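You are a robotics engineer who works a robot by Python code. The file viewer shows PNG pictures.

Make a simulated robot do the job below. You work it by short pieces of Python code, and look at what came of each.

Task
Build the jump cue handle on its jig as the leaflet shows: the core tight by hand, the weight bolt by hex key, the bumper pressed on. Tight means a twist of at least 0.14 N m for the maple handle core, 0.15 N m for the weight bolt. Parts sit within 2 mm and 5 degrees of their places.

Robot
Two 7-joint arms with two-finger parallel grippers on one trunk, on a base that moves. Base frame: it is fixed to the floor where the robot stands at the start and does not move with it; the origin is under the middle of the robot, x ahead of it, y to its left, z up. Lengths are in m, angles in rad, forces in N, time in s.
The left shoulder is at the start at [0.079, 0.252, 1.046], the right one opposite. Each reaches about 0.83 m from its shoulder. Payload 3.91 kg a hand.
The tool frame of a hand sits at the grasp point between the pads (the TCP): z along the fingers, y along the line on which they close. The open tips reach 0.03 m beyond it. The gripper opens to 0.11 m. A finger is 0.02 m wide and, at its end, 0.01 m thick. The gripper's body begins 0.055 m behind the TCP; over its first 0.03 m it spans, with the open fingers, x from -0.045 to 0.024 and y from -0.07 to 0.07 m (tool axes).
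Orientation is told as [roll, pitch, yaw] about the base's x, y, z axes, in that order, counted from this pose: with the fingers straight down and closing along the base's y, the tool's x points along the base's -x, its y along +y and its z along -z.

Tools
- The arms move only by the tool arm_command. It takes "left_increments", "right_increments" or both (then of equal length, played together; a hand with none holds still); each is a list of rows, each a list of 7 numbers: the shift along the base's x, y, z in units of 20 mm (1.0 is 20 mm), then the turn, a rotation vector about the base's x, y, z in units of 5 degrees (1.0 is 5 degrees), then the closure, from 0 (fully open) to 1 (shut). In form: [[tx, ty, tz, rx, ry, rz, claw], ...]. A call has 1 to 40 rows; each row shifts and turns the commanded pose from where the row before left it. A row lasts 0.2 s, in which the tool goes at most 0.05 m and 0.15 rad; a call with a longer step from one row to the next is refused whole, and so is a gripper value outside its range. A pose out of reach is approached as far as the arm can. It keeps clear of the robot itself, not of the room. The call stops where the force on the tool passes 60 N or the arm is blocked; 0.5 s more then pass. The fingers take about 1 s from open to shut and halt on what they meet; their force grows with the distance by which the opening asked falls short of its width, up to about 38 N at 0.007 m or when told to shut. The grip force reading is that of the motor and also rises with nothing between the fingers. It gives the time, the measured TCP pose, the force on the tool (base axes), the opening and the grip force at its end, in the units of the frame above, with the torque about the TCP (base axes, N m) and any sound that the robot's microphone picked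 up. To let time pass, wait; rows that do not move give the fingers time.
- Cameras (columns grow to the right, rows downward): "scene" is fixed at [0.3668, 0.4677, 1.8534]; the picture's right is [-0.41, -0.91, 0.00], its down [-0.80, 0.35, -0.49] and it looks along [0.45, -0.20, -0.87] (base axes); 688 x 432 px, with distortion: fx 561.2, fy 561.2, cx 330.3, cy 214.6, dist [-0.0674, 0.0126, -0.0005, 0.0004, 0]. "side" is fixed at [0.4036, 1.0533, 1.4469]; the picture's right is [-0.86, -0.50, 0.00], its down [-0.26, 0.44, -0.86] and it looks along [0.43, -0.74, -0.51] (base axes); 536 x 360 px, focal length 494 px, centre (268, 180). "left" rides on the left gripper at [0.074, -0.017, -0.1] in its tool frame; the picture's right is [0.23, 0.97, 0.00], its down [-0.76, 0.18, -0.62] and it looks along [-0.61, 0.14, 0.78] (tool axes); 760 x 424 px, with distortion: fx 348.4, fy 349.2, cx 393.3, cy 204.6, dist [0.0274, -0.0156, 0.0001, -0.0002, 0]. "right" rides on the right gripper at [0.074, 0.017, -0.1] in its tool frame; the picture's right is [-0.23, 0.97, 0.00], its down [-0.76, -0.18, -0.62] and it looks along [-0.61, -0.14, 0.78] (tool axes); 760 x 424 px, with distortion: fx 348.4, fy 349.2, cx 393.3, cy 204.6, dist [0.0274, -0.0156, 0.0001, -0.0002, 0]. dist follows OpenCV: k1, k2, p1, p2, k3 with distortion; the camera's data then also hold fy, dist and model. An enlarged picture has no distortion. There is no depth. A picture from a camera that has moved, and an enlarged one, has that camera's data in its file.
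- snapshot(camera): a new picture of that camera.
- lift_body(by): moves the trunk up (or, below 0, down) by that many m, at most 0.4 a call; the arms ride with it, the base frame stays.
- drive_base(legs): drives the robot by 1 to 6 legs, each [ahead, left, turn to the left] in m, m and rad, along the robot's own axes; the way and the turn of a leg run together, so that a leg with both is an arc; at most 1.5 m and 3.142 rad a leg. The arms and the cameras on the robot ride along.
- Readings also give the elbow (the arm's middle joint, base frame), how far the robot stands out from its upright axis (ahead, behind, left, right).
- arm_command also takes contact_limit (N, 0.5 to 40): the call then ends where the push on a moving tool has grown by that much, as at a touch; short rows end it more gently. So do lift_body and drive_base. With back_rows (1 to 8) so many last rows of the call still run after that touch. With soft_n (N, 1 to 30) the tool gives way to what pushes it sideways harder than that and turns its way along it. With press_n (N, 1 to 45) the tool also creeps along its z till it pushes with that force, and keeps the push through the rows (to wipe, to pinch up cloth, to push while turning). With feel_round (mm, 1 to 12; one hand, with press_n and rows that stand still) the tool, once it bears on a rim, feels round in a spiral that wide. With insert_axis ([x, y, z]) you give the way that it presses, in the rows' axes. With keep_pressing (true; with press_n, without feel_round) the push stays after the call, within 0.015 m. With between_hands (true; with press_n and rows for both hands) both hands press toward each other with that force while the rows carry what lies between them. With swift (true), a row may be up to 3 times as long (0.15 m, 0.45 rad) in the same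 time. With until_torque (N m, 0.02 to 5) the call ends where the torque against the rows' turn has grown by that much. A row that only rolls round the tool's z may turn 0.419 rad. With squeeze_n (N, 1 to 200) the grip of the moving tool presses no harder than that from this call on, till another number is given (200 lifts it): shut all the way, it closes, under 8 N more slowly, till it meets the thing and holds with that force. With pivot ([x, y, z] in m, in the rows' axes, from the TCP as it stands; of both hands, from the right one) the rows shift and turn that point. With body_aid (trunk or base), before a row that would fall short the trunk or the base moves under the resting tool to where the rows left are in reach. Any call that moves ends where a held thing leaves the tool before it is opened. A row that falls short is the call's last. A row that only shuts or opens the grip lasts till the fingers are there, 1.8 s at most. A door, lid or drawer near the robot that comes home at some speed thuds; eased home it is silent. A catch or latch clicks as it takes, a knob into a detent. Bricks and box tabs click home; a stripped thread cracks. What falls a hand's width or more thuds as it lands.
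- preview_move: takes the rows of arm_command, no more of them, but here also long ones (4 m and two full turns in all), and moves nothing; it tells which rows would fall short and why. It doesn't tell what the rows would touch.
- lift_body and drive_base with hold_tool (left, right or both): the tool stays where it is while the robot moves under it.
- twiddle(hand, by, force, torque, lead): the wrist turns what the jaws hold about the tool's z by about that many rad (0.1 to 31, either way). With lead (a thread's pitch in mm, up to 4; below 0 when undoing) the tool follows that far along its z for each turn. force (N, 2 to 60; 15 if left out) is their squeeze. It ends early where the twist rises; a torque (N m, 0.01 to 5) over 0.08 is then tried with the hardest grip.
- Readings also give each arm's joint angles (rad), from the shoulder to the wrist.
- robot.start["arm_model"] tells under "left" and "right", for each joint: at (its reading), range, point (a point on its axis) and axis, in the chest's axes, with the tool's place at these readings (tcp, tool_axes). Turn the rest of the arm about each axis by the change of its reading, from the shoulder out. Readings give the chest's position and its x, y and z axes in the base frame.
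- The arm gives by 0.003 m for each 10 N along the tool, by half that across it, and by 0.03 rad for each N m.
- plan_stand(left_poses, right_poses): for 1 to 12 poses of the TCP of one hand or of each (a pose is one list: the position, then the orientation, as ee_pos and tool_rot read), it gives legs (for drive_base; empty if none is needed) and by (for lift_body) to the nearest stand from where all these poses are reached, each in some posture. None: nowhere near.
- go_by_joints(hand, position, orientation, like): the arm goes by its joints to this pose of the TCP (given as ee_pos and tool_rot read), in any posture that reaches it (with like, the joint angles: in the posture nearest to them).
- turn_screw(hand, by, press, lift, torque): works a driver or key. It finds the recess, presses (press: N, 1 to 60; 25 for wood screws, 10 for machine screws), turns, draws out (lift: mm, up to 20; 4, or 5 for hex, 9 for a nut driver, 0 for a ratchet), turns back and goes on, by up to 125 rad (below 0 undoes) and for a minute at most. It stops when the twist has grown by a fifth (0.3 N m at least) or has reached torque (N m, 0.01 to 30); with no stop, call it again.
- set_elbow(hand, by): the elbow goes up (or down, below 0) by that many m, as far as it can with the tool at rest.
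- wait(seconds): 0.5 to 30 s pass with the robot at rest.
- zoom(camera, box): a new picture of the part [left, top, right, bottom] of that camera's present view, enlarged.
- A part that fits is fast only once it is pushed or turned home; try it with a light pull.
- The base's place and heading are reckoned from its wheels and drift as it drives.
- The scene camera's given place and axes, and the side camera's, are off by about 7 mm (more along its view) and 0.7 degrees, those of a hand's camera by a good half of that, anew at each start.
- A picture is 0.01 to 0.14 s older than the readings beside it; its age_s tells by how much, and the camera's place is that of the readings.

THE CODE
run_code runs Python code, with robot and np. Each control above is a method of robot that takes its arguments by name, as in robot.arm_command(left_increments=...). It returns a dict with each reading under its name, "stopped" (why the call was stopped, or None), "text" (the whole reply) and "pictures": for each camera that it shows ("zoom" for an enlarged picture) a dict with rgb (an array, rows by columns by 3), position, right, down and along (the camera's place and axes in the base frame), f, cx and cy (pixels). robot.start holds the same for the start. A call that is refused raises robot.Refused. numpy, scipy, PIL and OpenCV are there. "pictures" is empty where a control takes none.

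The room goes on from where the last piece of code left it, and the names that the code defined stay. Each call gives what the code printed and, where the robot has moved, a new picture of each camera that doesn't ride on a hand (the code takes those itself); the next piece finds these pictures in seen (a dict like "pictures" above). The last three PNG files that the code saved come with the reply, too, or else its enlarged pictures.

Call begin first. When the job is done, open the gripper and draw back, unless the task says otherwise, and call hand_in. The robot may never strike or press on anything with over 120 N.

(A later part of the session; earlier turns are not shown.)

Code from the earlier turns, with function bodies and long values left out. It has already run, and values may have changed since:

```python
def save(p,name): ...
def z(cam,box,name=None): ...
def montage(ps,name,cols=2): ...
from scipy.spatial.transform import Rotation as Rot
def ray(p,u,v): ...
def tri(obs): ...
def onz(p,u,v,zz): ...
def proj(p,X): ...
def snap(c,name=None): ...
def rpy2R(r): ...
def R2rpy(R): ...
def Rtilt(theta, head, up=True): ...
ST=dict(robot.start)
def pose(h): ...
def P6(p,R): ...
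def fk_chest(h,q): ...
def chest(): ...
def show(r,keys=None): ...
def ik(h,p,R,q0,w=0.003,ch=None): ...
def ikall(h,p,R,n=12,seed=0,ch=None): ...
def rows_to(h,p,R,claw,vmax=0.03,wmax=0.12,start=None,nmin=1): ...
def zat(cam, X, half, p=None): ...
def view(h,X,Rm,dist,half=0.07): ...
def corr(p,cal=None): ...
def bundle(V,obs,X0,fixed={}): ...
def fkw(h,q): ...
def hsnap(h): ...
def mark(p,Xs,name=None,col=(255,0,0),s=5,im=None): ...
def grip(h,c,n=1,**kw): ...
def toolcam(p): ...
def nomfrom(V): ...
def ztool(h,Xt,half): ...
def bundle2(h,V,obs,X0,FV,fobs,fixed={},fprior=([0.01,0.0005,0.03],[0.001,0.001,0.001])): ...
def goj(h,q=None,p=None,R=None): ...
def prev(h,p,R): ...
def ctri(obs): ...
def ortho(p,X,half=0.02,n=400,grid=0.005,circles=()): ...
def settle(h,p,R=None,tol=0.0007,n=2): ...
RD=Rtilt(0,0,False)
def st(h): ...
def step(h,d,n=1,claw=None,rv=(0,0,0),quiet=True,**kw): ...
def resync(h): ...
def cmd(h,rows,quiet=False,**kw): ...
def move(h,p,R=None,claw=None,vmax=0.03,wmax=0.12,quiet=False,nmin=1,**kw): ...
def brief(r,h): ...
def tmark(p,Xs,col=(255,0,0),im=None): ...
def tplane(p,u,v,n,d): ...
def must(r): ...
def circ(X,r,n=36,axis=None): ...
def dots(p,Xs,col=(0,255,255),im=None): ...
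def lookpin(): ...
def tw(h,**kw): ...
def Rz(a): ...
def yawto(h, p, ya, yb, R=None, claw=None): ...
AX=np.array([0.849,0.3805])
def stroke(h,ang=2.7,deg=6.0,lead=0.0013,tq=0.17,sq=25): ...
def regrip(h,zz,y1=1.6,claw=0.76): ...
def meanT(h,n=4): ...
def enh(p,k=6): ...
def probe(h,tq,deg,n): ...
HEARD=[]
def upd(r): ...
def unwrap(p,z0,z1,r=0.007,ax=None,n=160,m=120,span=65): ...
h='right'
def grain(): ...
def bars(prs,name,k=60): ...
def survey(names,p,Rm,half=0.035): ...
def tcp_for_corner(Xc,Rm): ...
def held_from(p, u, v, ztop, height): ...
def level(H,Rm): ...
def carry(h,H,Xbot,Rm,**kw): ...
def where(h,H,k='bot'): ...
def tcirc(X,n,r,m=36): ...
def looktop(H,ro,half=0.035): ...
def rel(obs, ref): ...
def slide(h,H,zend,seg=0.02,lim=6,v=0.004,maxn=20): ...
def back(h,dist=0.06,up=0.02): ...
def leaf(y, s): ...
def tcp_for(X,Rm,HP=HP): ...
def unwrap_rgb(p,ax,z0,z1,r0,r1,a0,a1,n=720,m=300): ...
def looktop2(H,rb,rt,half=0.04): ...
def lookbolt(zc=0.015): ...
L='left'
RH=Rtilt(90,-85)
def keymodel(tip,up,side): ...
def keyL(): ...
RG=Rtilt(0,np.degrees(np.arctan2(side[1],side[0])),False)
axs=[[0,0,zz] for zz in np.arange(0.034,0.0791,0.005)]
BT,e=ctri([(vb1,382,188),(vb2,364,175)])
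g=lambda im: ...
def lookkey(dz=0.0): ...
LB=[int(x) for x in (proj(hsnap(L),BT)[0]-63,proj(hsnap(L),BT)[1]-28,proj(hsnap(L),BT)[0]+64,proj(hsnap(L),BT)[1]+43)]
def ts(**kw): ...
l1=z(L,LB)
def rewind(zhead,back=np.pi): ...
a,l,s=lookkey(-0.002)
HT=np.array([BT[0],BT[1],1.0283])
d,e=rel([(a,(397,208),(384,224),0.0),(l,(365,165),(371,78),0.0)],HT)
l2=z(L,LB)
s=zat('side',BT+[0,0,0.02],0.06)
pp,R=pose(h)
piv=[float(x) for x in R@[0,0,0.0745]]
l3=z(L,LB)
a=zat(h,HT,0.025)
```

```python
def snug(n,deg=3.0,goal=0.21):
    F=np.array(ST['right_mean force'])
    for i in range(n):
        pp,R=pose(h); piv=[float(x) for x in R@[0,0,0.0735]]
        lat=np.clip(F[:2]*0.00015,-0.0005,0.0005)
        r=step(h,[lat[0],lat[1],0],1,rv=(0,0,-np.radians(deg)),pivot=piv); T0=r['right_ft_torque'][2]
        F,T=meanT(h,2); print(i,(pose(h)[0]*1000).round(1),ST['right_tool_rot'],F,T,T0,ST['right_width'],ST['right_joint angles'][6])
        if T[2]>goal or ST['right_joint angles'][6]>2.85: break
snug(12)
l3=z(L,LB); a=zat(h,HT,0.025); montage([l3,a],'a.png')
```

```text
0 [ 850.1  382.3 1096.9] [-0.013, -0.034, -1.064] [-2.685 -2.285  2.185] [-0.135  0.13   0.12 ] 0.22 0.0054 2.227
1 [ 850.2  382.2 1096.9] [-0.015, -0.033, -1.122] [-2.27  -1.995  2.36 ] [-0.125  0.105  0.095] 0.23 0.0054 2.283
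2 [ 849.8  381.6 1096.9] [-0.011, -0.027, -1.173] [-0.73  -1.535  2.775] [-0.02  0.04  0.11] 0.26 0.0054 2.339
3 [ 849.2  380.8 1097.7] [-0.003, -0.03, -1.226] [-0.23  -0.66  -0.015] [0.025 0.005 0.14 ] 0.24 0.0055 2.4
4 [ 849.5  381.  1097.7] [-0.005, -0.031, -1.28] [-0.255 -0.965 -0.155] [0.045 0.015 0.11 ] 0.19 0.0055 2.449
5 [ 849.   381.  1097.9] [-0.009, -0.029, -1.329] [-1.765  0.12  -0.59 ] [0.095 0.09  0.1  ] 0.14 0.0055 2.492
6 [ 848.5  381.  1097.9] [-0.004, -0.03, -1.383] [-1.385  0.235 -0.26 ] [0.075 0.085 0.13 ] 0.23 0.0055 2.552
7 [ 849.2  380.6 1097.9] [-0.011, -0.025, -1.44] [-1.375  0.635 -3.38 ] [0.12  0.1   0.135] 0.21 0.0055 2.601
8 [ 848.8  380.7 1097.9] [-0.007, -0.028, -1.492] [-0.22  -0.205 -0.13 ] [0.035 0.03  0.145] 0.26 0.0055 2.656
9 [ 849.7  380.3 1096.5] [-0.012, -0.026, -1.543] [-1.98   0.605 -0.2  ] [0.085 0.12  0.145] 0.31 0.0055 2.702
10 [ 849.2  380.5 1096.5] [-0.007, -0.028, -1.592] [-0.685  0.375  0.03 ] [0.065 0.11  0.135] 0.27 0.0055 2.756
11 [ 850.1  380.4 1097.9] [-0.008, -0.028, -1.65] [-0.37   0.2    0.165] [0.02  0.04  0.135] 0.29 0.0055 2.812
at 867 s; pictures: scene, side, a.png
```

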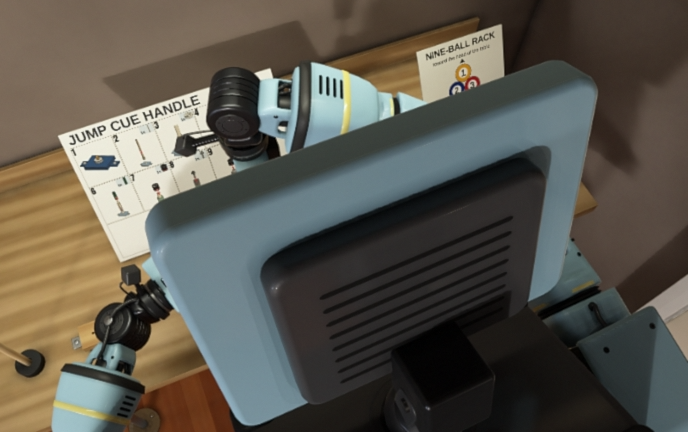

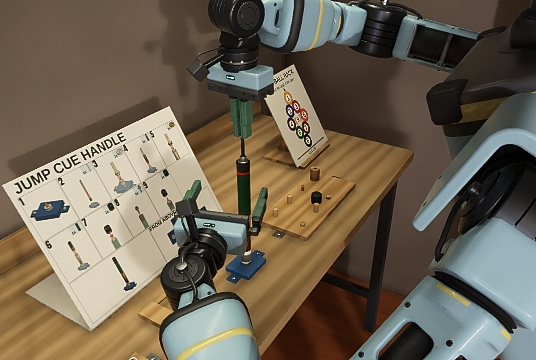

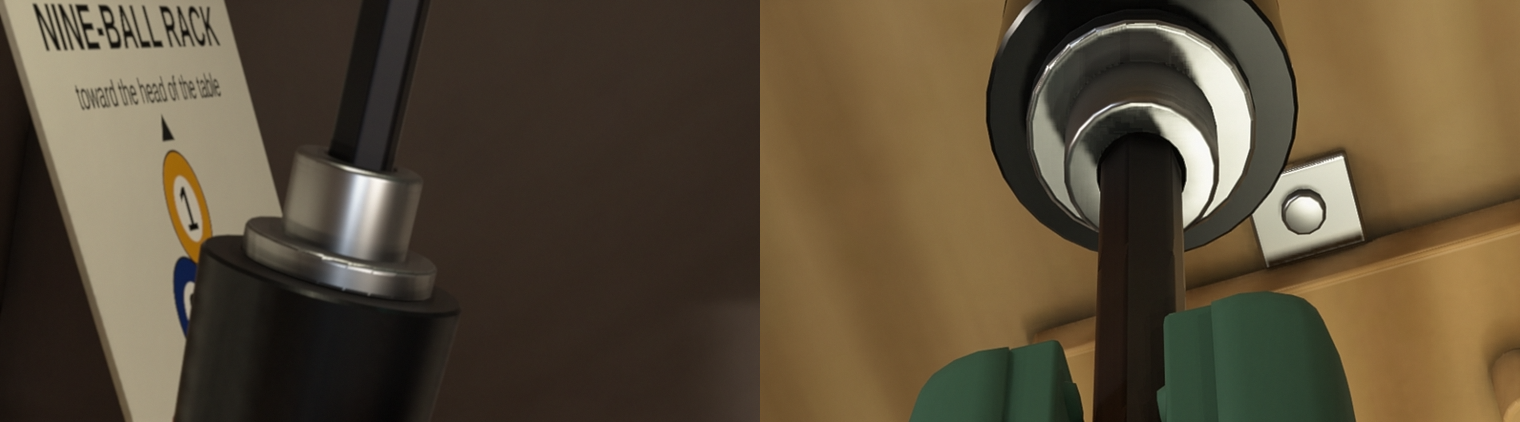

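```python
ts_=[]
for i in range(12):
    r=upd(robot.wait(seconds=0.5)); ts_.append(r['right_ft_torque'][2])
print(ts_,np.mean(ts_),HEARD)
l=zat(L,[AX[0],AX[1],0.93],0.08); s=zat('side',[AX[0],AX[1],0.85],0.07)
montage([l,s],'a.png')
```

```text
[0.12, 0.12, 0.11, 0.13, 0.09, 0.1, 0.1, 0.1, 0.1, 0.08, 0.05, 0.11] 0.10083333333333334 []
at 873 s; pictures: scene, side, a.png
```

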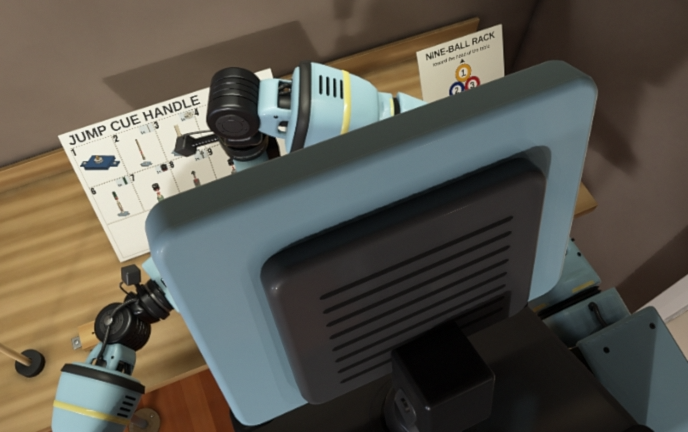

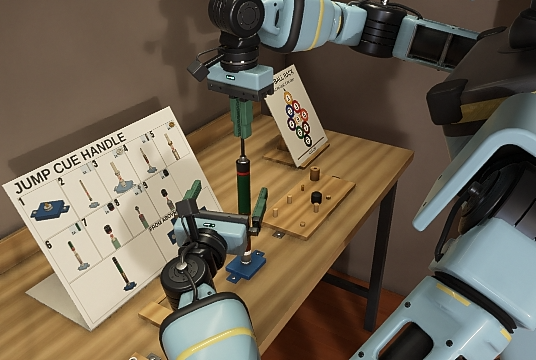

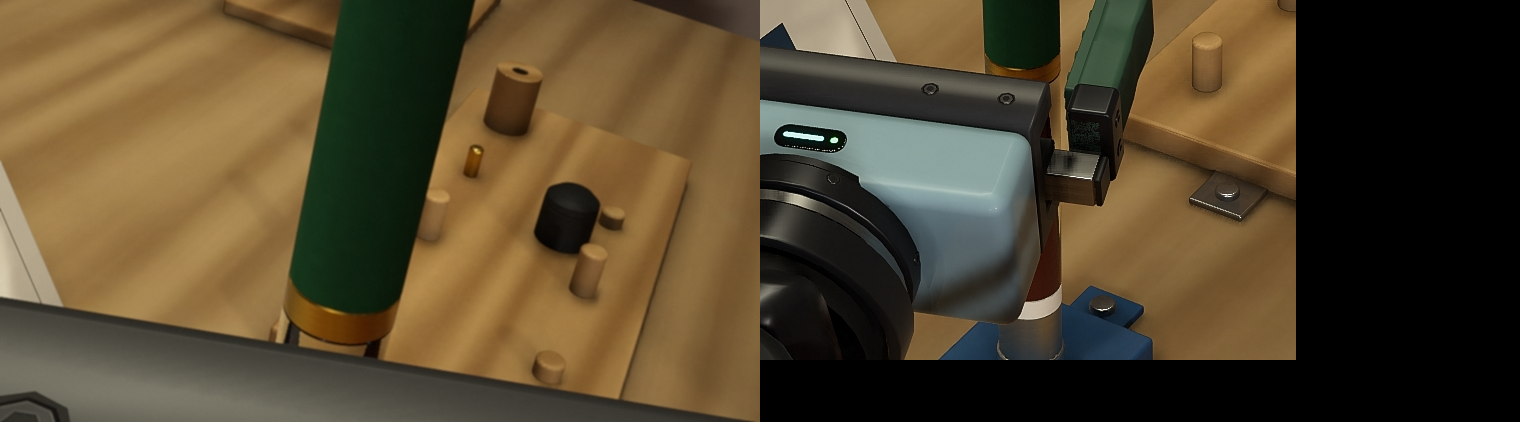

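```python
for i in range(12):
    pp,R=pose(h); piv=[float(x) for x in R@[0,0,0.0735]]
    r=step(h,[0,0,0],1,rv=(0,0,-np.radians(0.3)))
    T0=r['right_ft_torque'][2]; t0=r['t']
    r=upd(robot.wait(seconds=0.5)); print(i,t0,ST['right_tool_rot'],T0,r['right_ft_torque'],r['right_mean force'],ST['right_width'],ST['right_joint angles'][6])
    if r['right_ft_torque'][2]>0.27: break
```

```text
0 873.2 [-0.007, -0.028, -1.652] 0.08 [0.05, -0.02, 0.1] [0.06, -0.58, 0.09] 0.0055 2.813
1 874.1 [-0.006, -0.027, -1.656] 0.16 [-0.01, -0.04, 0.11] [0.4, 0.17, 2.79] 0.0054 2.819
2 875.1 [-0.007, -0.029, -1.661] 0.15 [0.0, 0.0, 0.13] [0.01, 0.17, -0.25] 0.0054 2.826
3 876.1 [-0.007, -0.026, -1.668] 0.16 [-0.02, -0.03, 0.12] [0.26, -0.25, 2.56] 0.0054 2.831
4 876.9 [-0.007, -0.026, -1.669] 0.12 [0.01, -0.03, 0.09] [0.35, -0.03, 2.48] 0.0054 2.833
5 877.7 [-0.008, -0.027, -1.675] 0.18 [0.0, 0.02, 0.09] [-0.11, 0.33, 0.44] 0.0054 2.838
6 878.5 [-0.008, -0.026, -1.68] 0.15 [0.04, -0.01, 0.09] [-0.14, 0.07, 0.03] 0.0054 2.843
7 879.6 [-0.008, -0.03, -1.687] 0.14 [-0.01, 0.0, 0.11] [-0.34, -0.36, -0.34] 0.0054 2.848
8 880.3 [-0.006, -0.03, -1.692] 0.14 [-0.02, -0.06, 0.14] [0.01, 0.1, -0.19] 0.0054 2.854
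9 881.2 [-0.008, -0.03, -1.698] 0.15 [0.03, -0.02, 0.11] [0.05, -0.42, -0.3] 0.0054 2.859
10 882.2 [-0.005, -0.031, -1.704] 0.14 [-0.05, -0.06, 0.11] [1.08, -0.23, 0.35] 0.0054 2.869
11 882.9 [-0.006, -0.031, -1.703] 0.1 [-0.03, -0.11, 0.11] [1.27, -0.61, 0.37] 0.0054 2.869
at 883 s; pictures: scene, side
```

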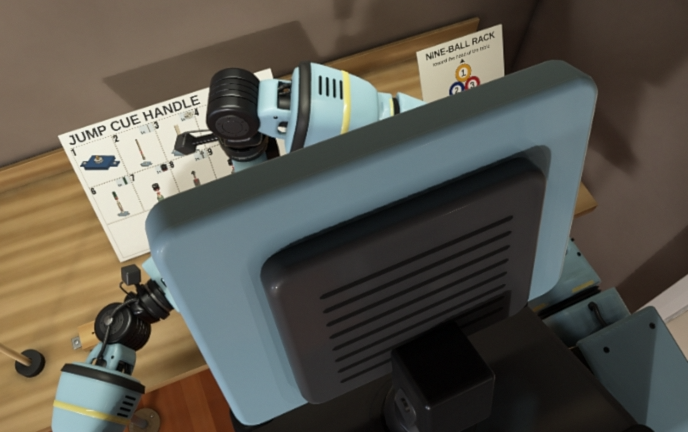

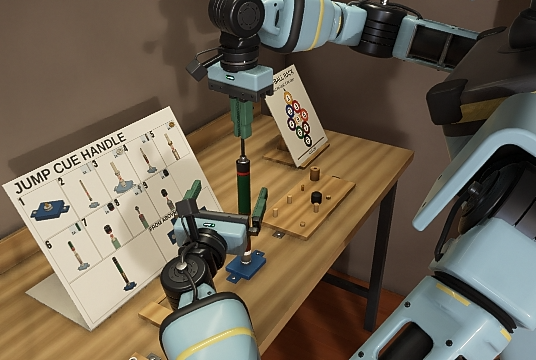

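```python
step(h,[0,0,0],1,rv=(0,0,np.radians(1.5)),quiet=False)
r=step(h,[0,0,0.012],8,quiet=False,contact_limit=8)
y=ST['right_tool_rot'][2]; print('yaw',np.degrees(y))
must(move(h,[0.8493,0.3806,1.125],Rz(y)@RD,vmax=0.006,quiet=True)); upd(robot.wait(seconds=0.5))
HT=np.array([BT[0],BT[1],1.0264])
v=zat(h,HT,0.025)
must(move(L,[0.80,0.53,0.99],Rtilt(95,-72),quiet=True,vmax=0.015)); upd(robot.wait(seconds=0.5))
l=zat(L,[AX[0],AX[1],0.88],0.06); lk=zat(L,pose(h)[0]-[0,0,0.06],0.06)
montage([v['rgb'],g(ortho(v,HT,0.007,420)),l['rgb'],lk['rgb']],'a.png')
montage([unwrap_rgb(l,AX,0.86,0.897,0.0122,0.0126,18,198,m=150)],'b.png',1)
```

```text
right t 883.9 stop None pos [ 849.6  380.8 1097.9] rpy [-0.003 -0.031 -1.685] F [1.2, -1.0, 0.0] T [-0.01, -0.05, 0.03] w 0.0054 ff 37.9
right t 886.1 stop None pos [ 849.2  380.7 1110. ] rpy [-0.011 -0.028 -1.684] F [-0.1, 1.1, 0.2] T [-0.02, 0.0, -0.01] w 0.0054 ff 38.4
yaw -96.48609270003062
at 889 s; pictures: scene, side, a.png, b.png
```

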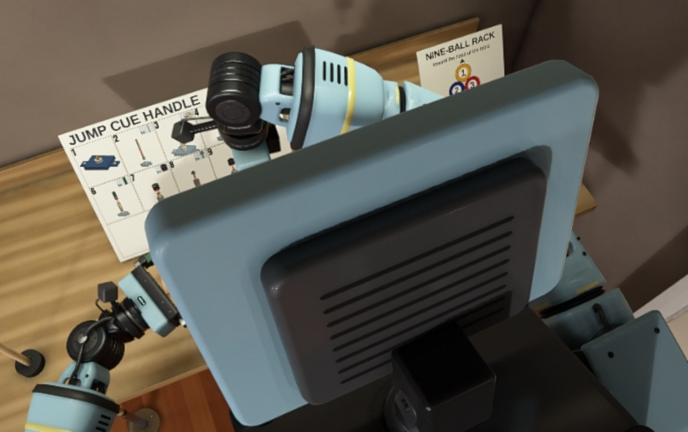

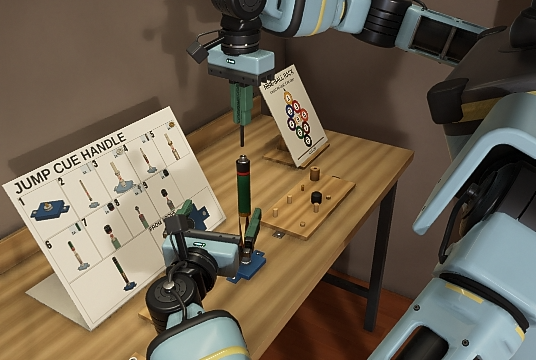

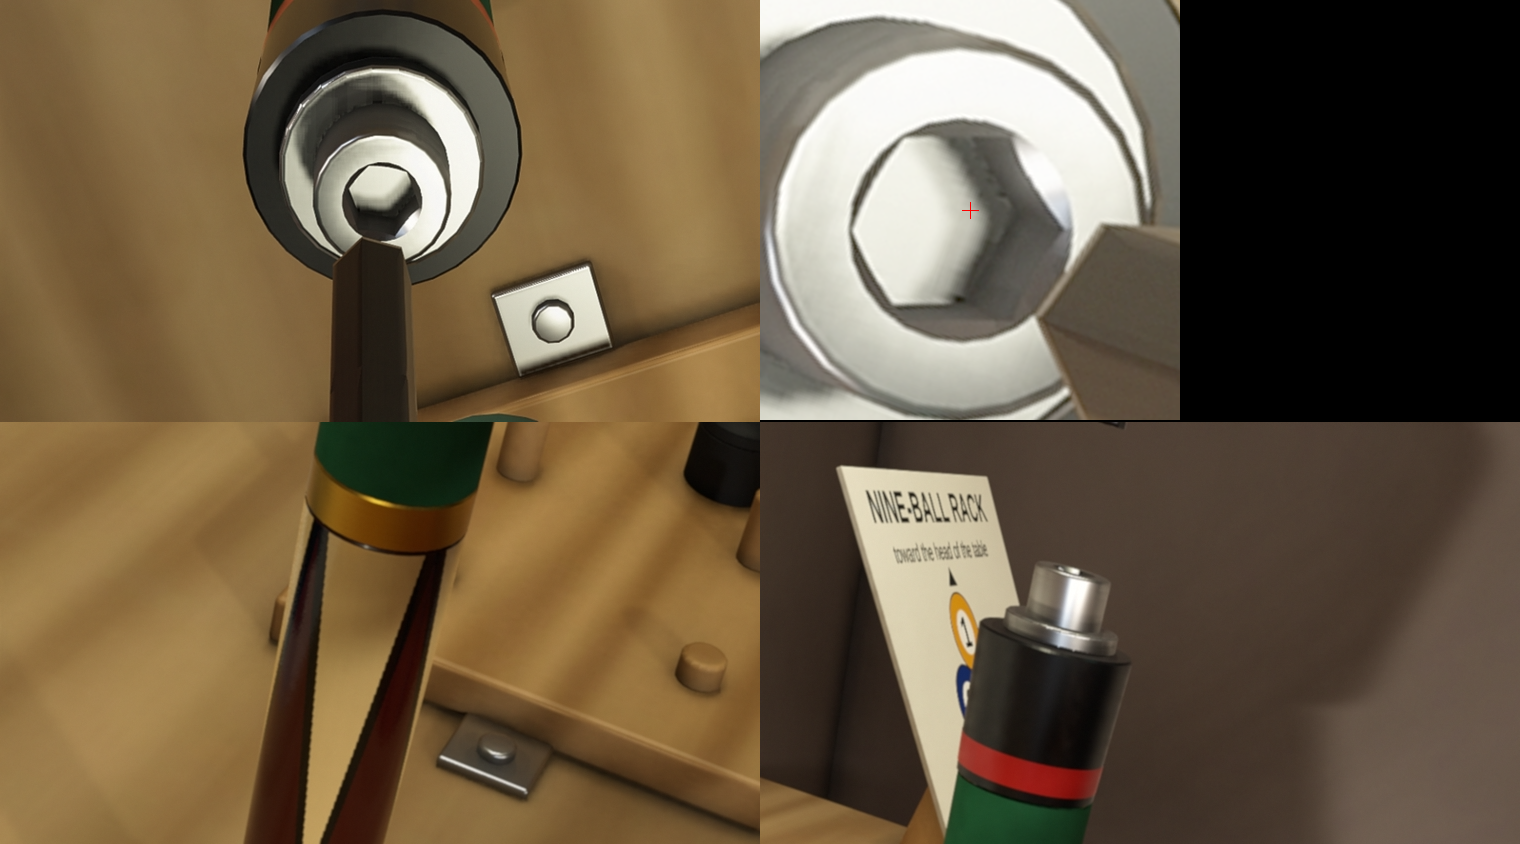

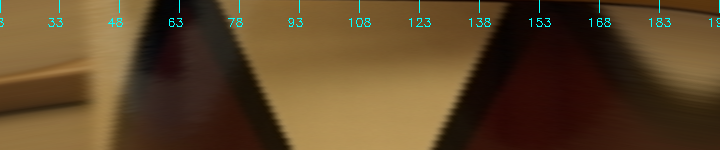

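```python
P=[0.8493,0.3806,1.122]
yawto(h,P,y,np.radians(90))
upd(robot.set_elbow(hand='right',by=0.08))
must(move(h,[0.8493,0.3806,1.107],Rz(np.radians(90))@RD,vmax=0.004,quiet=True)); upd(robot.wait(seconds=0.5)); st(h)
def lookkey2():
    a=zat(h,HT,0.025); l=zat(L,HT+[0,0,0.005],0.03); s=zat('side',HT+[0,0,0.015],0.04)
    montage([a,l,s],'a.png'); return a,l,s
a,l,s=lookkey2()
```

```text
898.1 [ 848.8  380.6 1107.2] [-0.001, -0.002, 1.569] [2.381, 0.014, -1.864, 1.178, 2.068, -1.487, -0.487] [0.3542, 0.3487, 1.1876]
at 898 s; pictures: scene, side, a.png
```

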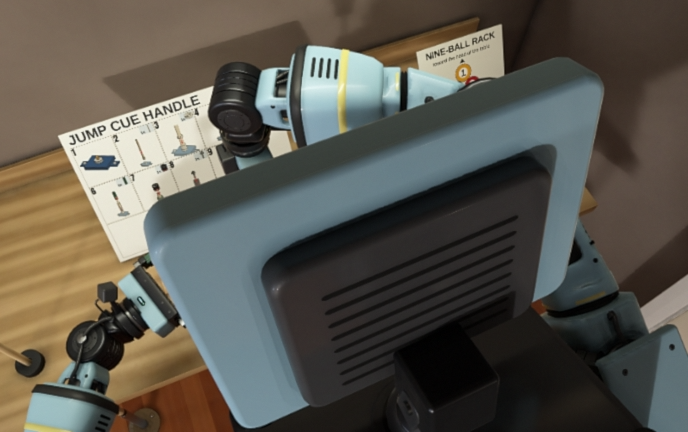

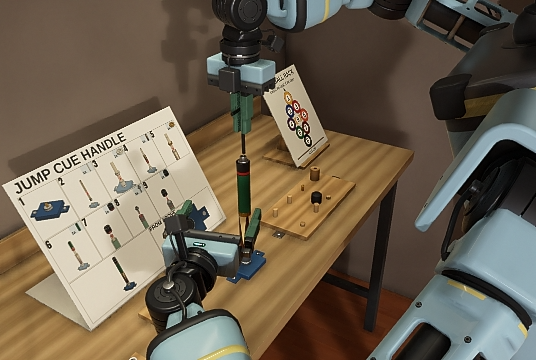

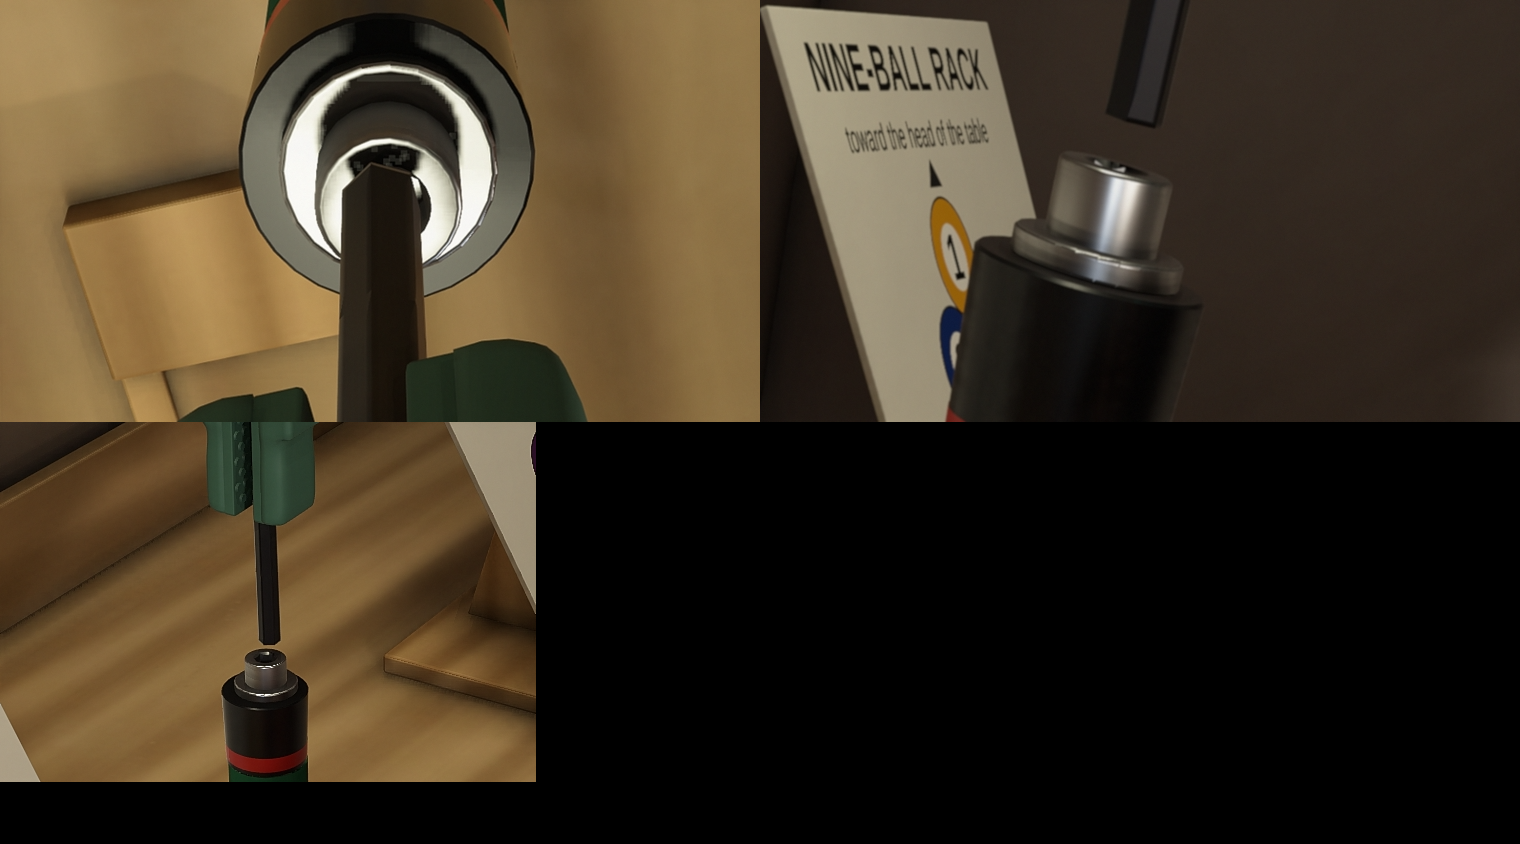

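```python
d,e=rel([(a,(389,208),(380,204),0.0),(l,(354,167),(373,120),0.0)],HT); print(d*1000,e)
pp,R=pose(h); Xt=R.T@(np.array([0.8492,0.3803,HT[2]])+d-pp); print('tip in tool',Xt)
tilt=np.arctan2(Xt[0],Xt[2]+0.005)*0.7
Rk=Rz(np.radians(90))@RD@Rot.from_euler('y',-tilt).as_matrix(); print(np.degrees(tilt),Rk@Xt)
tipw=pp+R@Xt
must(move(h,tipw-[d[0],d[1],0.002]-Rk@Xt,Rk,vmax=0.002,quiet=True)); upd(robot.wait(seconds=0.5)); st(h)
a,l,s=lookkey2()
```

```text
[-0.0396 -2.547   4.8613] [ 0.23 -0.12 -0.24 -0.1 ]
tip in tool [ 0.003  -0.0003  0.0759]
1.4851318772796744 [ 0.0003 -0.001  -0.076 ]
899.4 [ 848.9  381.3 1105.7] [0.003, -0.028, 1.568] [2.372, 0.028, -1.854, 1.19, 2.068, -1.468, -0.485] [0.3542, 0.3486, 1.1876]
at 899 s; pictures: scene, side, a.png
```

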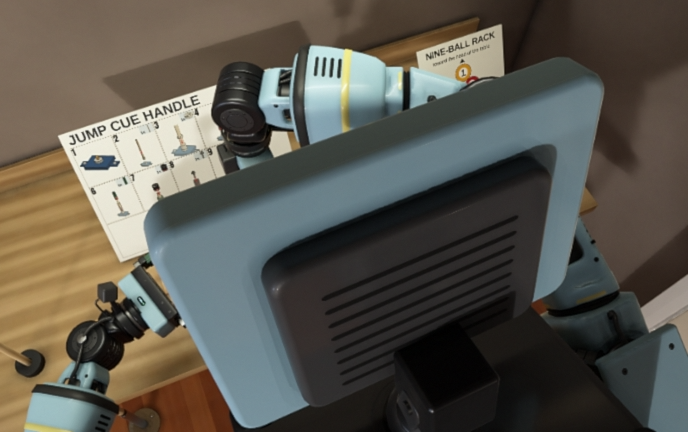

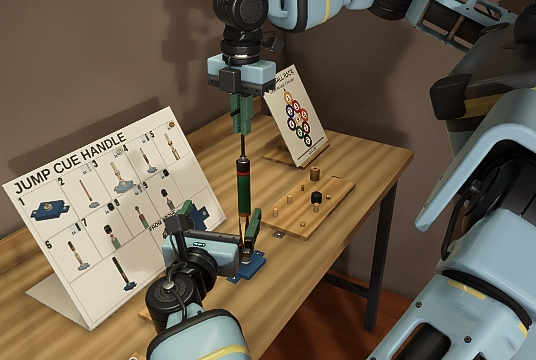

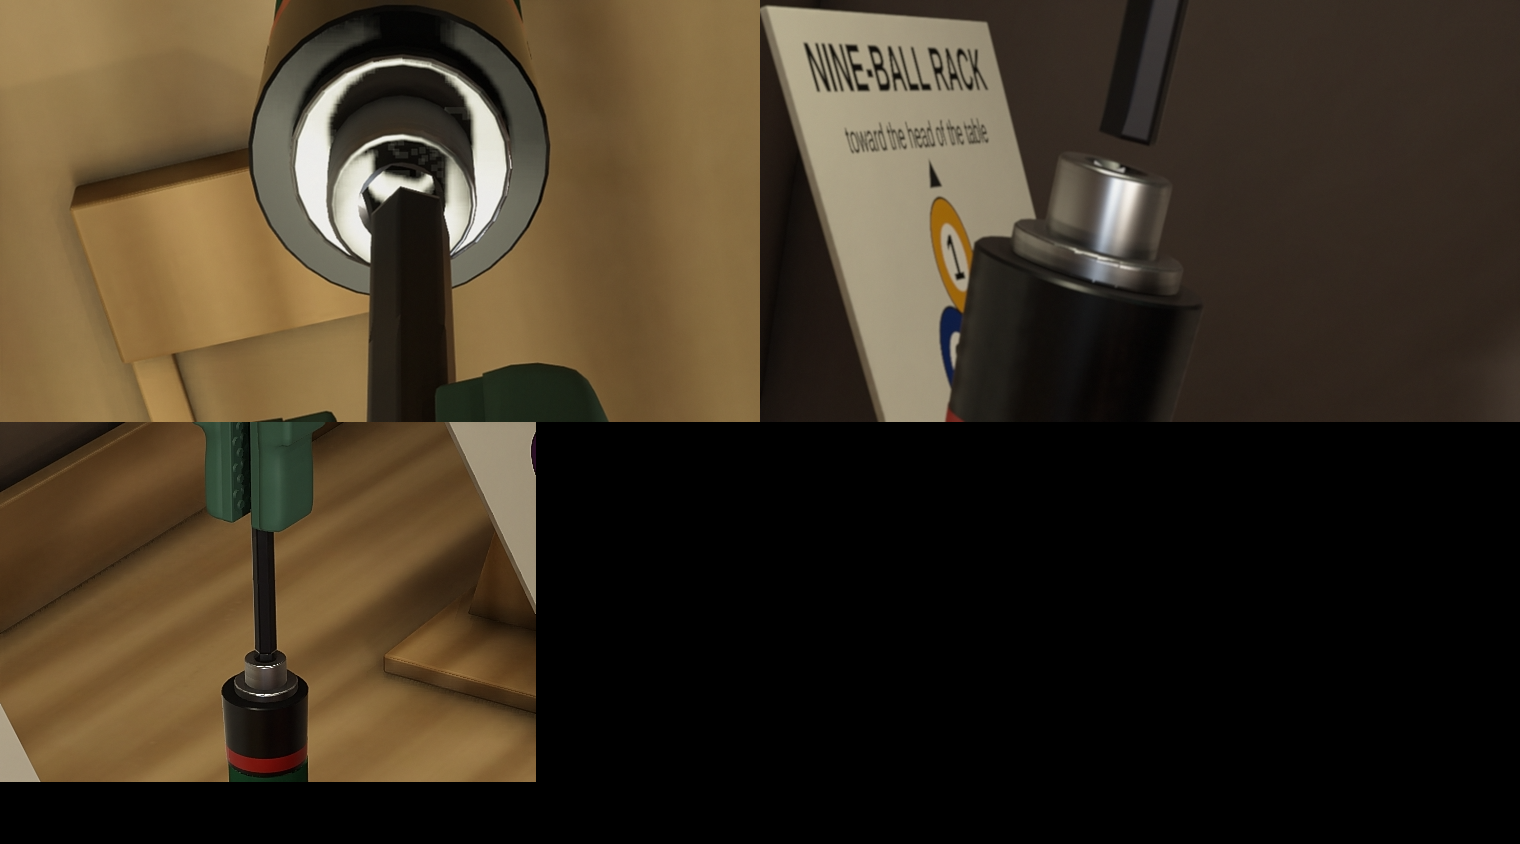

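```python
d,e=rel([(a,(402,205),(409,227),0.0),(l,(354,167),(368,137),0.0)],HT); print(d*1000,e)
z_head=pose(h)[0][2]-d[2]
step(h,[-d[0],-d[1],-0.001],2)
r=step(h,[0,0,-0.009],12,quiet=False,contact_limit=3); print('depth mm',(z_head-pose(h)[0][2])*1000)
a,l,s=lookkey2()
```

```text
[-0.6751  0.5471  3.3722] [ 0.24 -0.13 -0.25 -0.1 ]
right t 903.1 stop stopped in row 12 (right hand): the force on the tool changed by as much as was asked; the commanded pose now lies on the row's line, as far along as the tool got pos [ 849.   380.1 1096.9] rpy [ 0.003 -0.03   1.568] F [-0.2, -0.4, 0.3] T [0.09, 0.03, 0.02] w 0.0054 ff 37.8
   >> stopped in row 12 (right hand): the force on the tool changed by as much as was asked; the commanded pose now lies on the row's line, as far along as the tool got
depth mm 5.4278464269335025
at 903 s; pictures: scene, side, a.png
```

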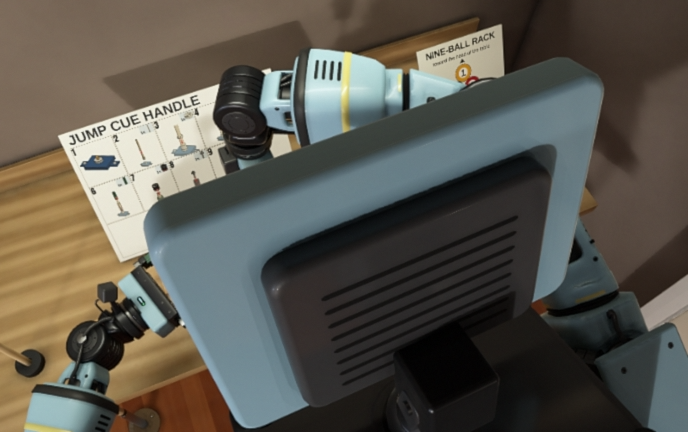

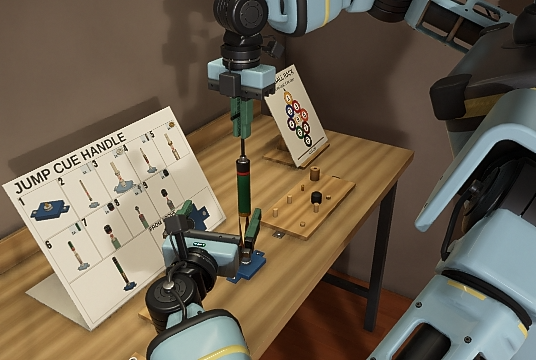

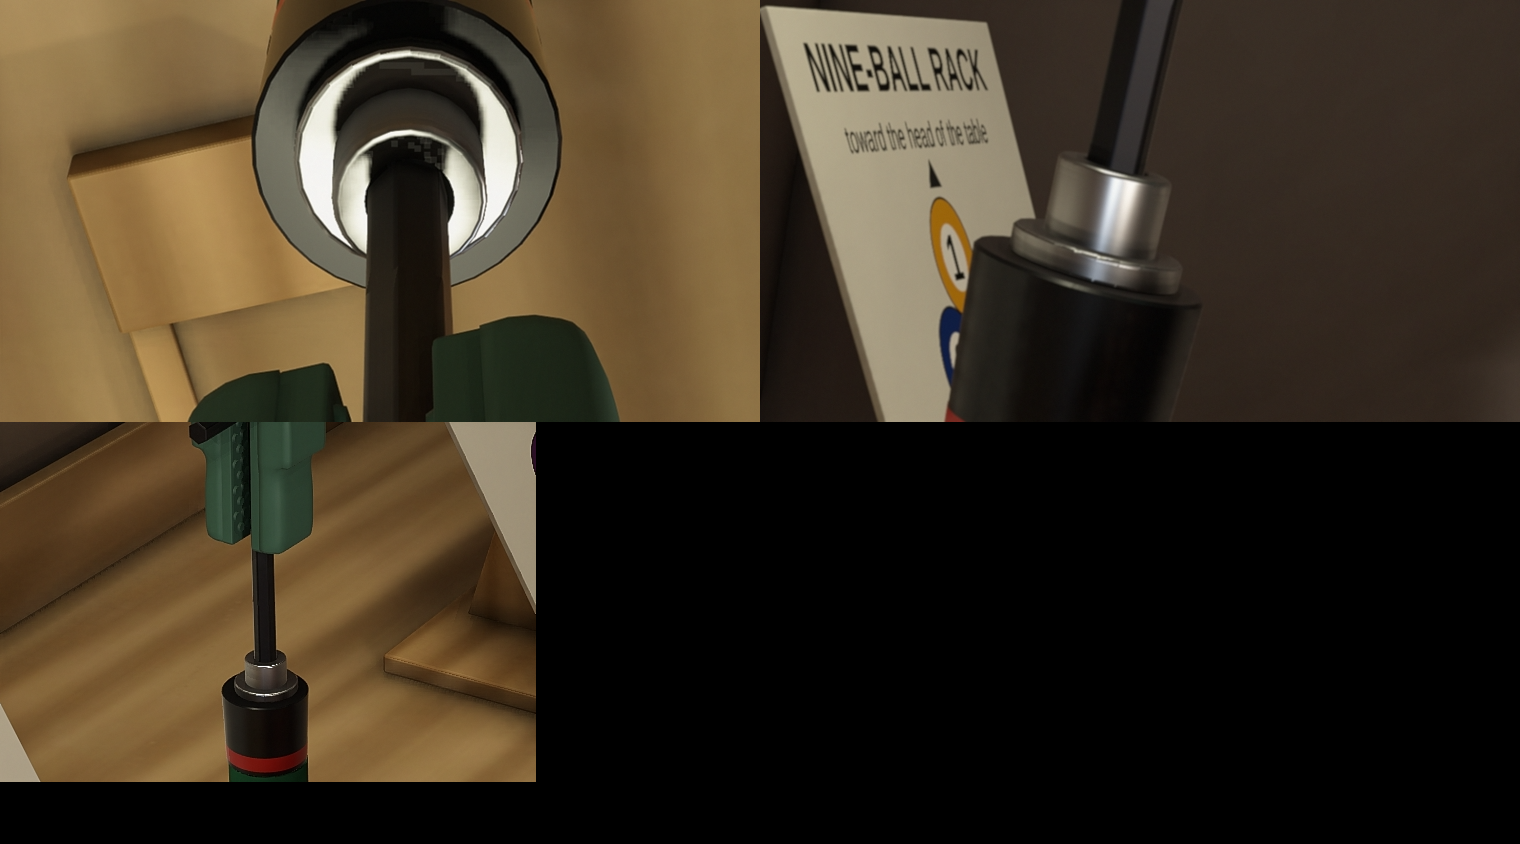

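```python
def inlay(show=False):
    l=zat(L,[AX[0],AX[1],0.88],0.06)
    U=unwrap_rgb(l,AX,0.862,0.885,0.0122,0.0125,48,168,n=480,m=90)[35:].astype(float)
    m=(U[...,1].mean(0)>0.55*U[...,1].mean(0).max())
    from scipy.ndimage import label
    lab,n=label(m); 
    segs=[(round(48+np.where(lab==k)[0][0]/4,1),round(48+np.where(lab==k)[0][-1]/4,1)) for k in range(1,n+1)]
    return segs
def snug2(n,deg=4.0,rows=6,goal=0.19,cap=0.36):
    F=np.zeros(3)
    for i in range(n):
        pp,R=pose(h); piv=[float(x) for x in R@Xt]
        lat=np.clip(F[:2]*0.00012,-0.0004,0.0004)
        r=step(h,[lat[0],lat[1],0],rows,rv=(0,0,-np.radians(deg)),pivot=piv); T0=r['right_ft_torque'][2]
        Ts=[upd(robot.wait(seconds=0.5))['right_ft_torque'][2] for _ in range(3)]; F=np.array(ST['right_mean force'])
        print(i,'yaw',round(np.degrees(ST['right_tool_rot'][2]),1),'z',ST['right_ee_pos'][2],F,'T0',T0,Ts,ST['right_width'],inlay())
        if np.mean(Ts)>goal or T0>cap or HEARD: break
print(inlay())
snug2(7)
```

```text
[(np.float64(82.2), np.float64(126.2))]
0 yaw 86.0 z 1.0981 [-0.17  0.35 -0.87] T0 0.04 [-0.03, 0.0, 0.02] 0.0054 [(np.float64(82.5), np.float64(126.2))]
1 yaw 81.9 z 1.0981 [-0.29  0.76 -0.45] T0 0.21 [0.13, 0.09, 0.11] 0.0054 [(np.float64(82.0), np.float64(126.0))]
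2 yaw 77.9 z 1.0981 [-0.5   0.22 -0.3 ] T0 0.31 [0.19, 0.14, 0.11] 0.0055 [(np.float64(80.0), np.float64(124.0))]
3 yaw 73.7 z 1.0985 [-0.9  -0.15  0.33] T0 0.29 [0.17, 0.14, 0.15] 0.0056 [(np.float64(78.2), np.float64(122.0))]
4 yaw 69.8 z 1.0988 [-0.43 -0.01  0.18] T0 0.25 [0.17, 0.16, 0.17] 0.0057 [(np.float64(76.5), np.float64(120.2))]
5 yaw 65.8 z 1.0988 [-0.55 -0.36  2.59] T0 0.29 [0.16, 0.16, 0.17] 0.0057 [(np.float64(74.5), np.float64(118.5)), (np.float64(166.2), np.float64(167.8))]
6 yaw 61.8 z 1.0987 [-0.52 -1.93  2.74] T0 0.32 [0.22, 0.17, 0.15] 0.0057 [(np.float64(72.2), np.float64(116.2)), (np.float64(163.8), np.float64(167.8))]
at 924 s; pictures: scene, side, 1277_zoom.png, 1283_zoom.png, 1289_zoom.png
```

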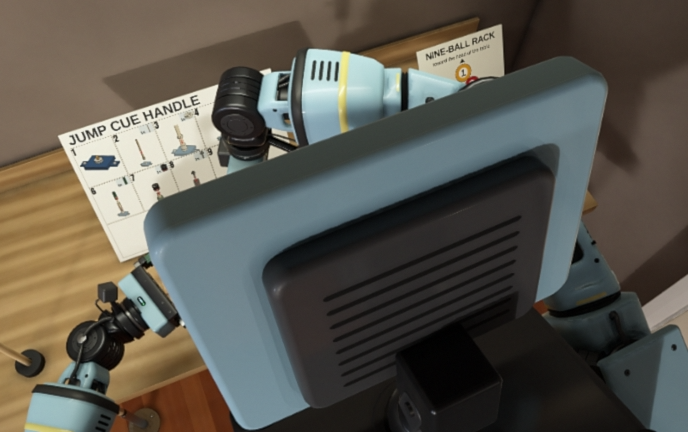

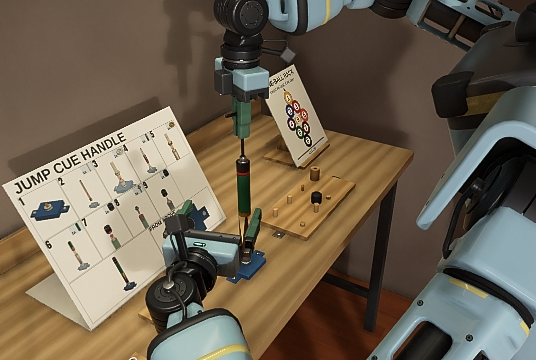

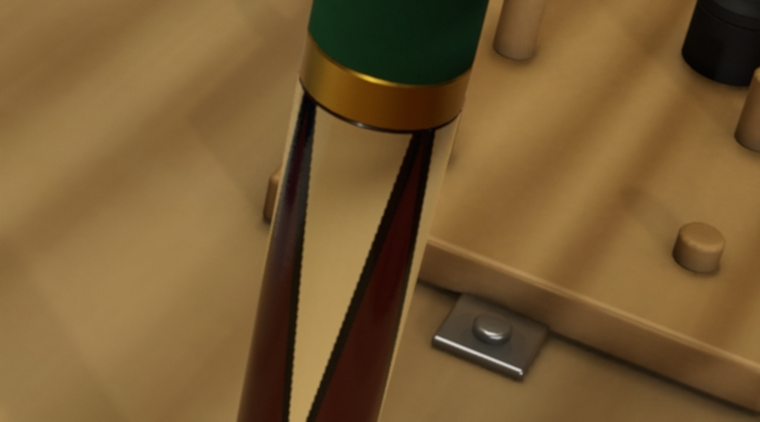

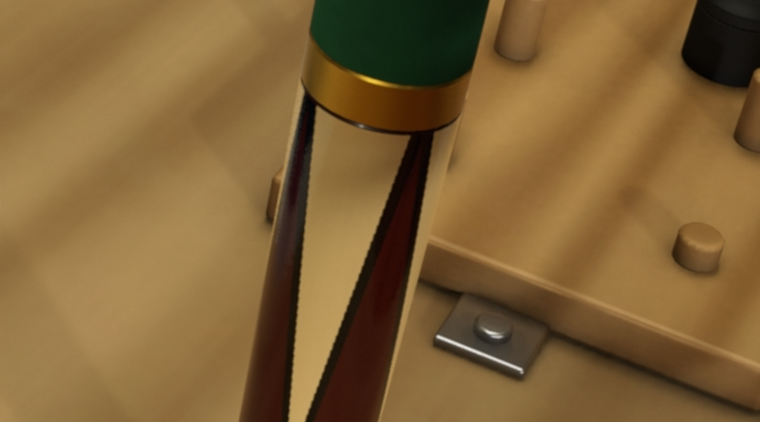

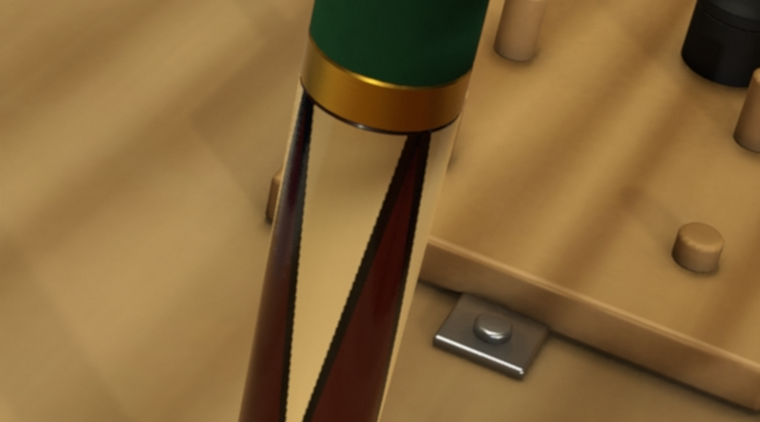

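```python
snug2(5,deg=3.0,rows=10,goal=0.2,cap=0.35)
ts_=[upd(robot.wait(seconds=0.5))['right_ft_torque'][2] for i in range(8)]; print(ts_,np.mean(ts_),HEARD)
a,l,s=lookkey2()
```

```text
0 yaw 58.7 z 1.0987 [-1.35 -0.28  2.95] T0 0.22 [0.17, 0.16, 0.14] 0.0057 [(np.float64(70.5), np.float64(114.2)), (np.float64(162.0), np.float64(167.8))]
1 yaw 55.8 z 1.0987 [ 0.2  -0.68  0.04] T0 0.27 [0.18, 0.15, 0.11] 0.0056 [(np.float64(69.2), np.float64(113.2)), (np.float64(161.0), np.float64(167.8))]
2 yaw 52.9 z 1.0983 [-1.91  0.58  0.06] T0 0.24 [0.18, 0.15, 0.17] 0.0056 [(np.float64(67.8), np.float64(111.5)), (np.float64(159.5), np.float64(167.8))]
3 yaw 49.8 z 1.0979 [-0.5   0.09 -0.33] T0 0.22 [0.18, 0.12, 0.15] 0.0056 [(np.float64(66.5), np.float64(110.2)), (np.float64(158.0), np.float64(167.8))]
4 yaw 46.6 z 1.0979 [-0.57 -0.33 -0.57] T0 0.26 [0.15, 0.16, 0.17] 0.0056 [(np.float64(64.5), np.float64(108.5)), (np.float64(156.2), np.float64(167.8))]
[0.12, 0.07, 0.11, 0.16, 0.15, 0.11, 0.1, 0.1] 0.115 []
at 946 s; pictures: scene, side, a.png
```

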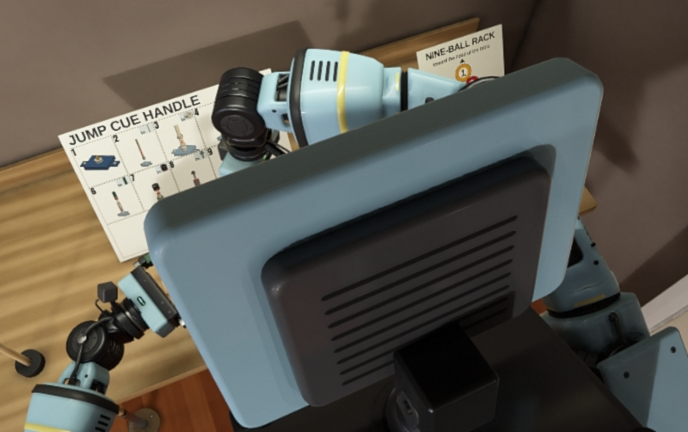

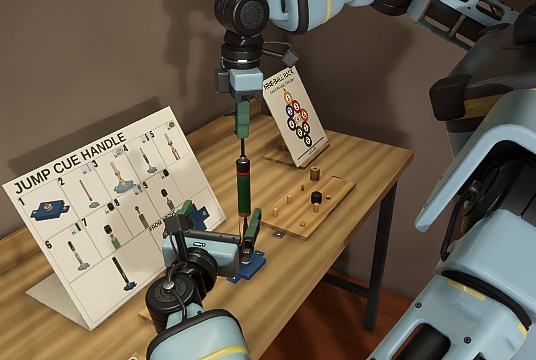

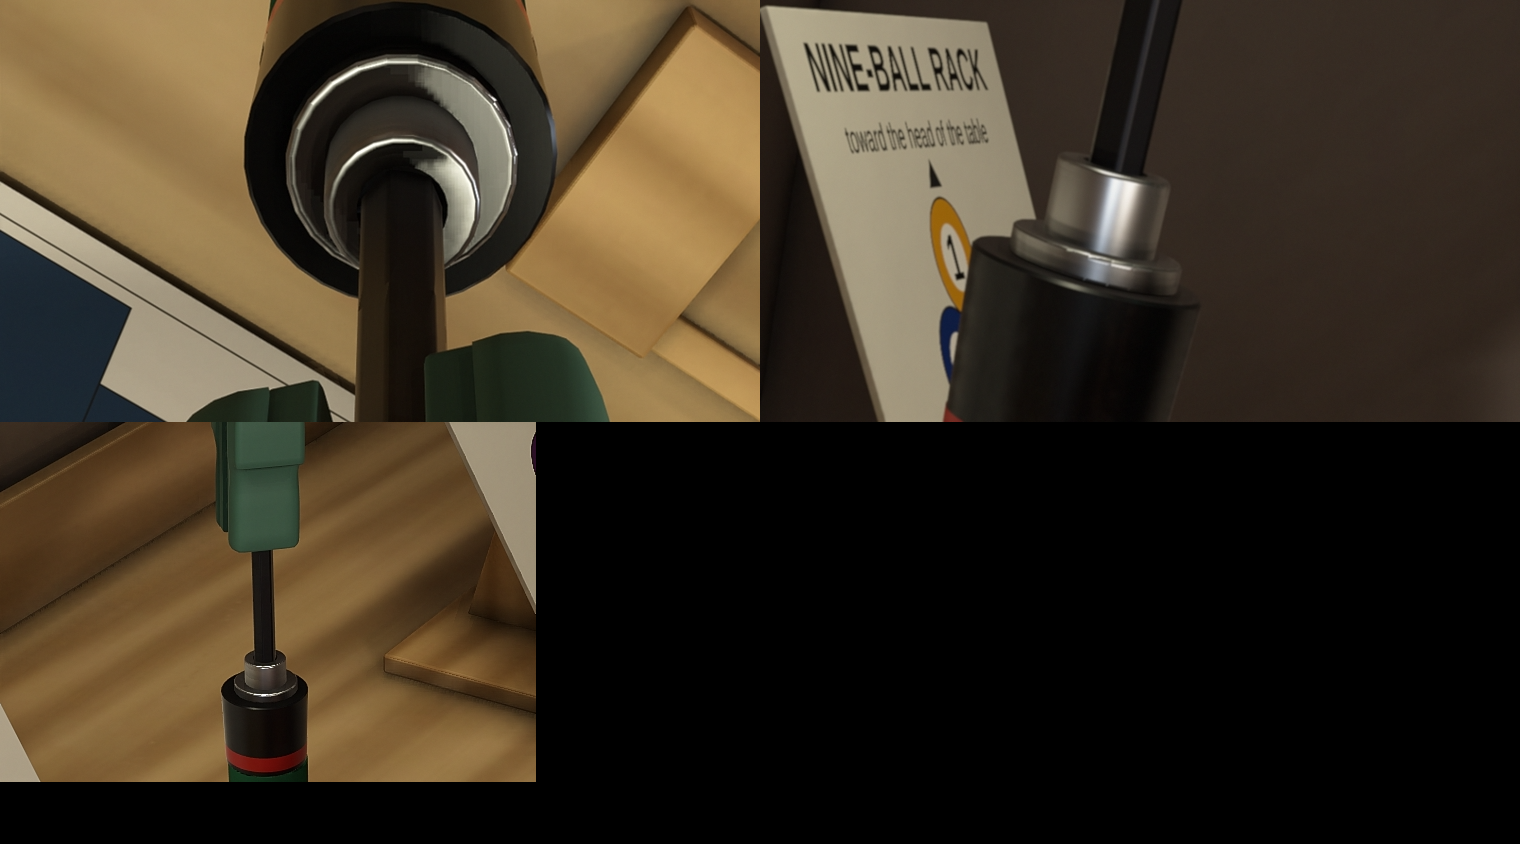

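```python
step(h,[0,0,0],2,rv=(0,0,np.radians(2.0)),quiet=False)
must(step(h,[0,0,0.014],8,quiet=False,contact_limit=8))
y=ST['right_tool_rot'][2]
must(move(h,[0.8493,0.3806,1.135],Rz(y)@RD,vmax=0.008,quiet=True))
must(move(L,[0.803,0.545,0.969],RH,quiet=True,vmax=0.015,claw=0.75))
Rb=RG@Rot.from_euler('y',-tilt).as_matrix()
must(move(h,[0.811,0.455,1.135],Rb,vmax=0.012,quiet=True))
must(move(h,[0.811,0.455,1.014],Rb,vmax=0.012,quiet=True)); upd(robot.wait(seconds=0.5)); st(h)
pp,R=pose(h)
a=ztool(h,[0,0,0.06],0.04); l=zat(L,pp+R@[0,0,0.055],0.06); s=zat('side',pp+R@[0,0,0.03],0.05)
axs=[Xt*k+np.array([0,0,-0.012])*(1-k) for k in np.linspace(0.5,1,9)]
montage([dots(toolcam(a),axs),dots(l,[pp+R@x for x in axs]),s['rgb']],'a.png')
```

```text
right t 947.0 stop None pos [ 849.2  381.3 1097.9] rpy [-0.002 -0.025  0.844] F [-0.4, 0.4, -0.7] T [-0.02, 0.01, 0.01] w 0.0055 ff 38.1
right t 948.3 stop stopped in row 4 (right hand): the force on the tool changed by as much as was asked; the commanded pose now lies on the row's line, as far along as the tool got pos [ 849.4  380.9 1100.8] rpy [-0.003 -0.024  0.846] F [0.6, 0.6, 2.1] T [-0.01, 0.02, 0.07] w 0.0055 ff 38.1
   >> stopped in row 4 (right hand): the force on the tool changed by as much as was asked; the commanded pose now lies on the row's line, as far along as the tool got
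Traceback (most recent call last):
  File "code110", line 3, in <module>
    must(step(h,[0,0,0.014],8,quiet=False,contact_limit=8))
    ~~~~^^^^^^^^^^^^^^^^^^^^^^^^^^^^^^^^^^^^^^^^^^^^^^^^^^^
  File "code30", line 3, in must
    if r['stopped'] or 'out of reach' in r['text']: raise RuntimeError('stopped: %s'%r['stopped'])
                                                    ^^^^^^^^^^^^^^^^^^^^^^^^^^^^^^^^^^^^^^^^^^^^^^
RuntimeError: stopped: stopped in row 4 (right hand): the force on the tool changed by as much as was asked; the commanded pose now lies on the row's line, as far along as the tool got
at 948 s; pictures: scene, side
```

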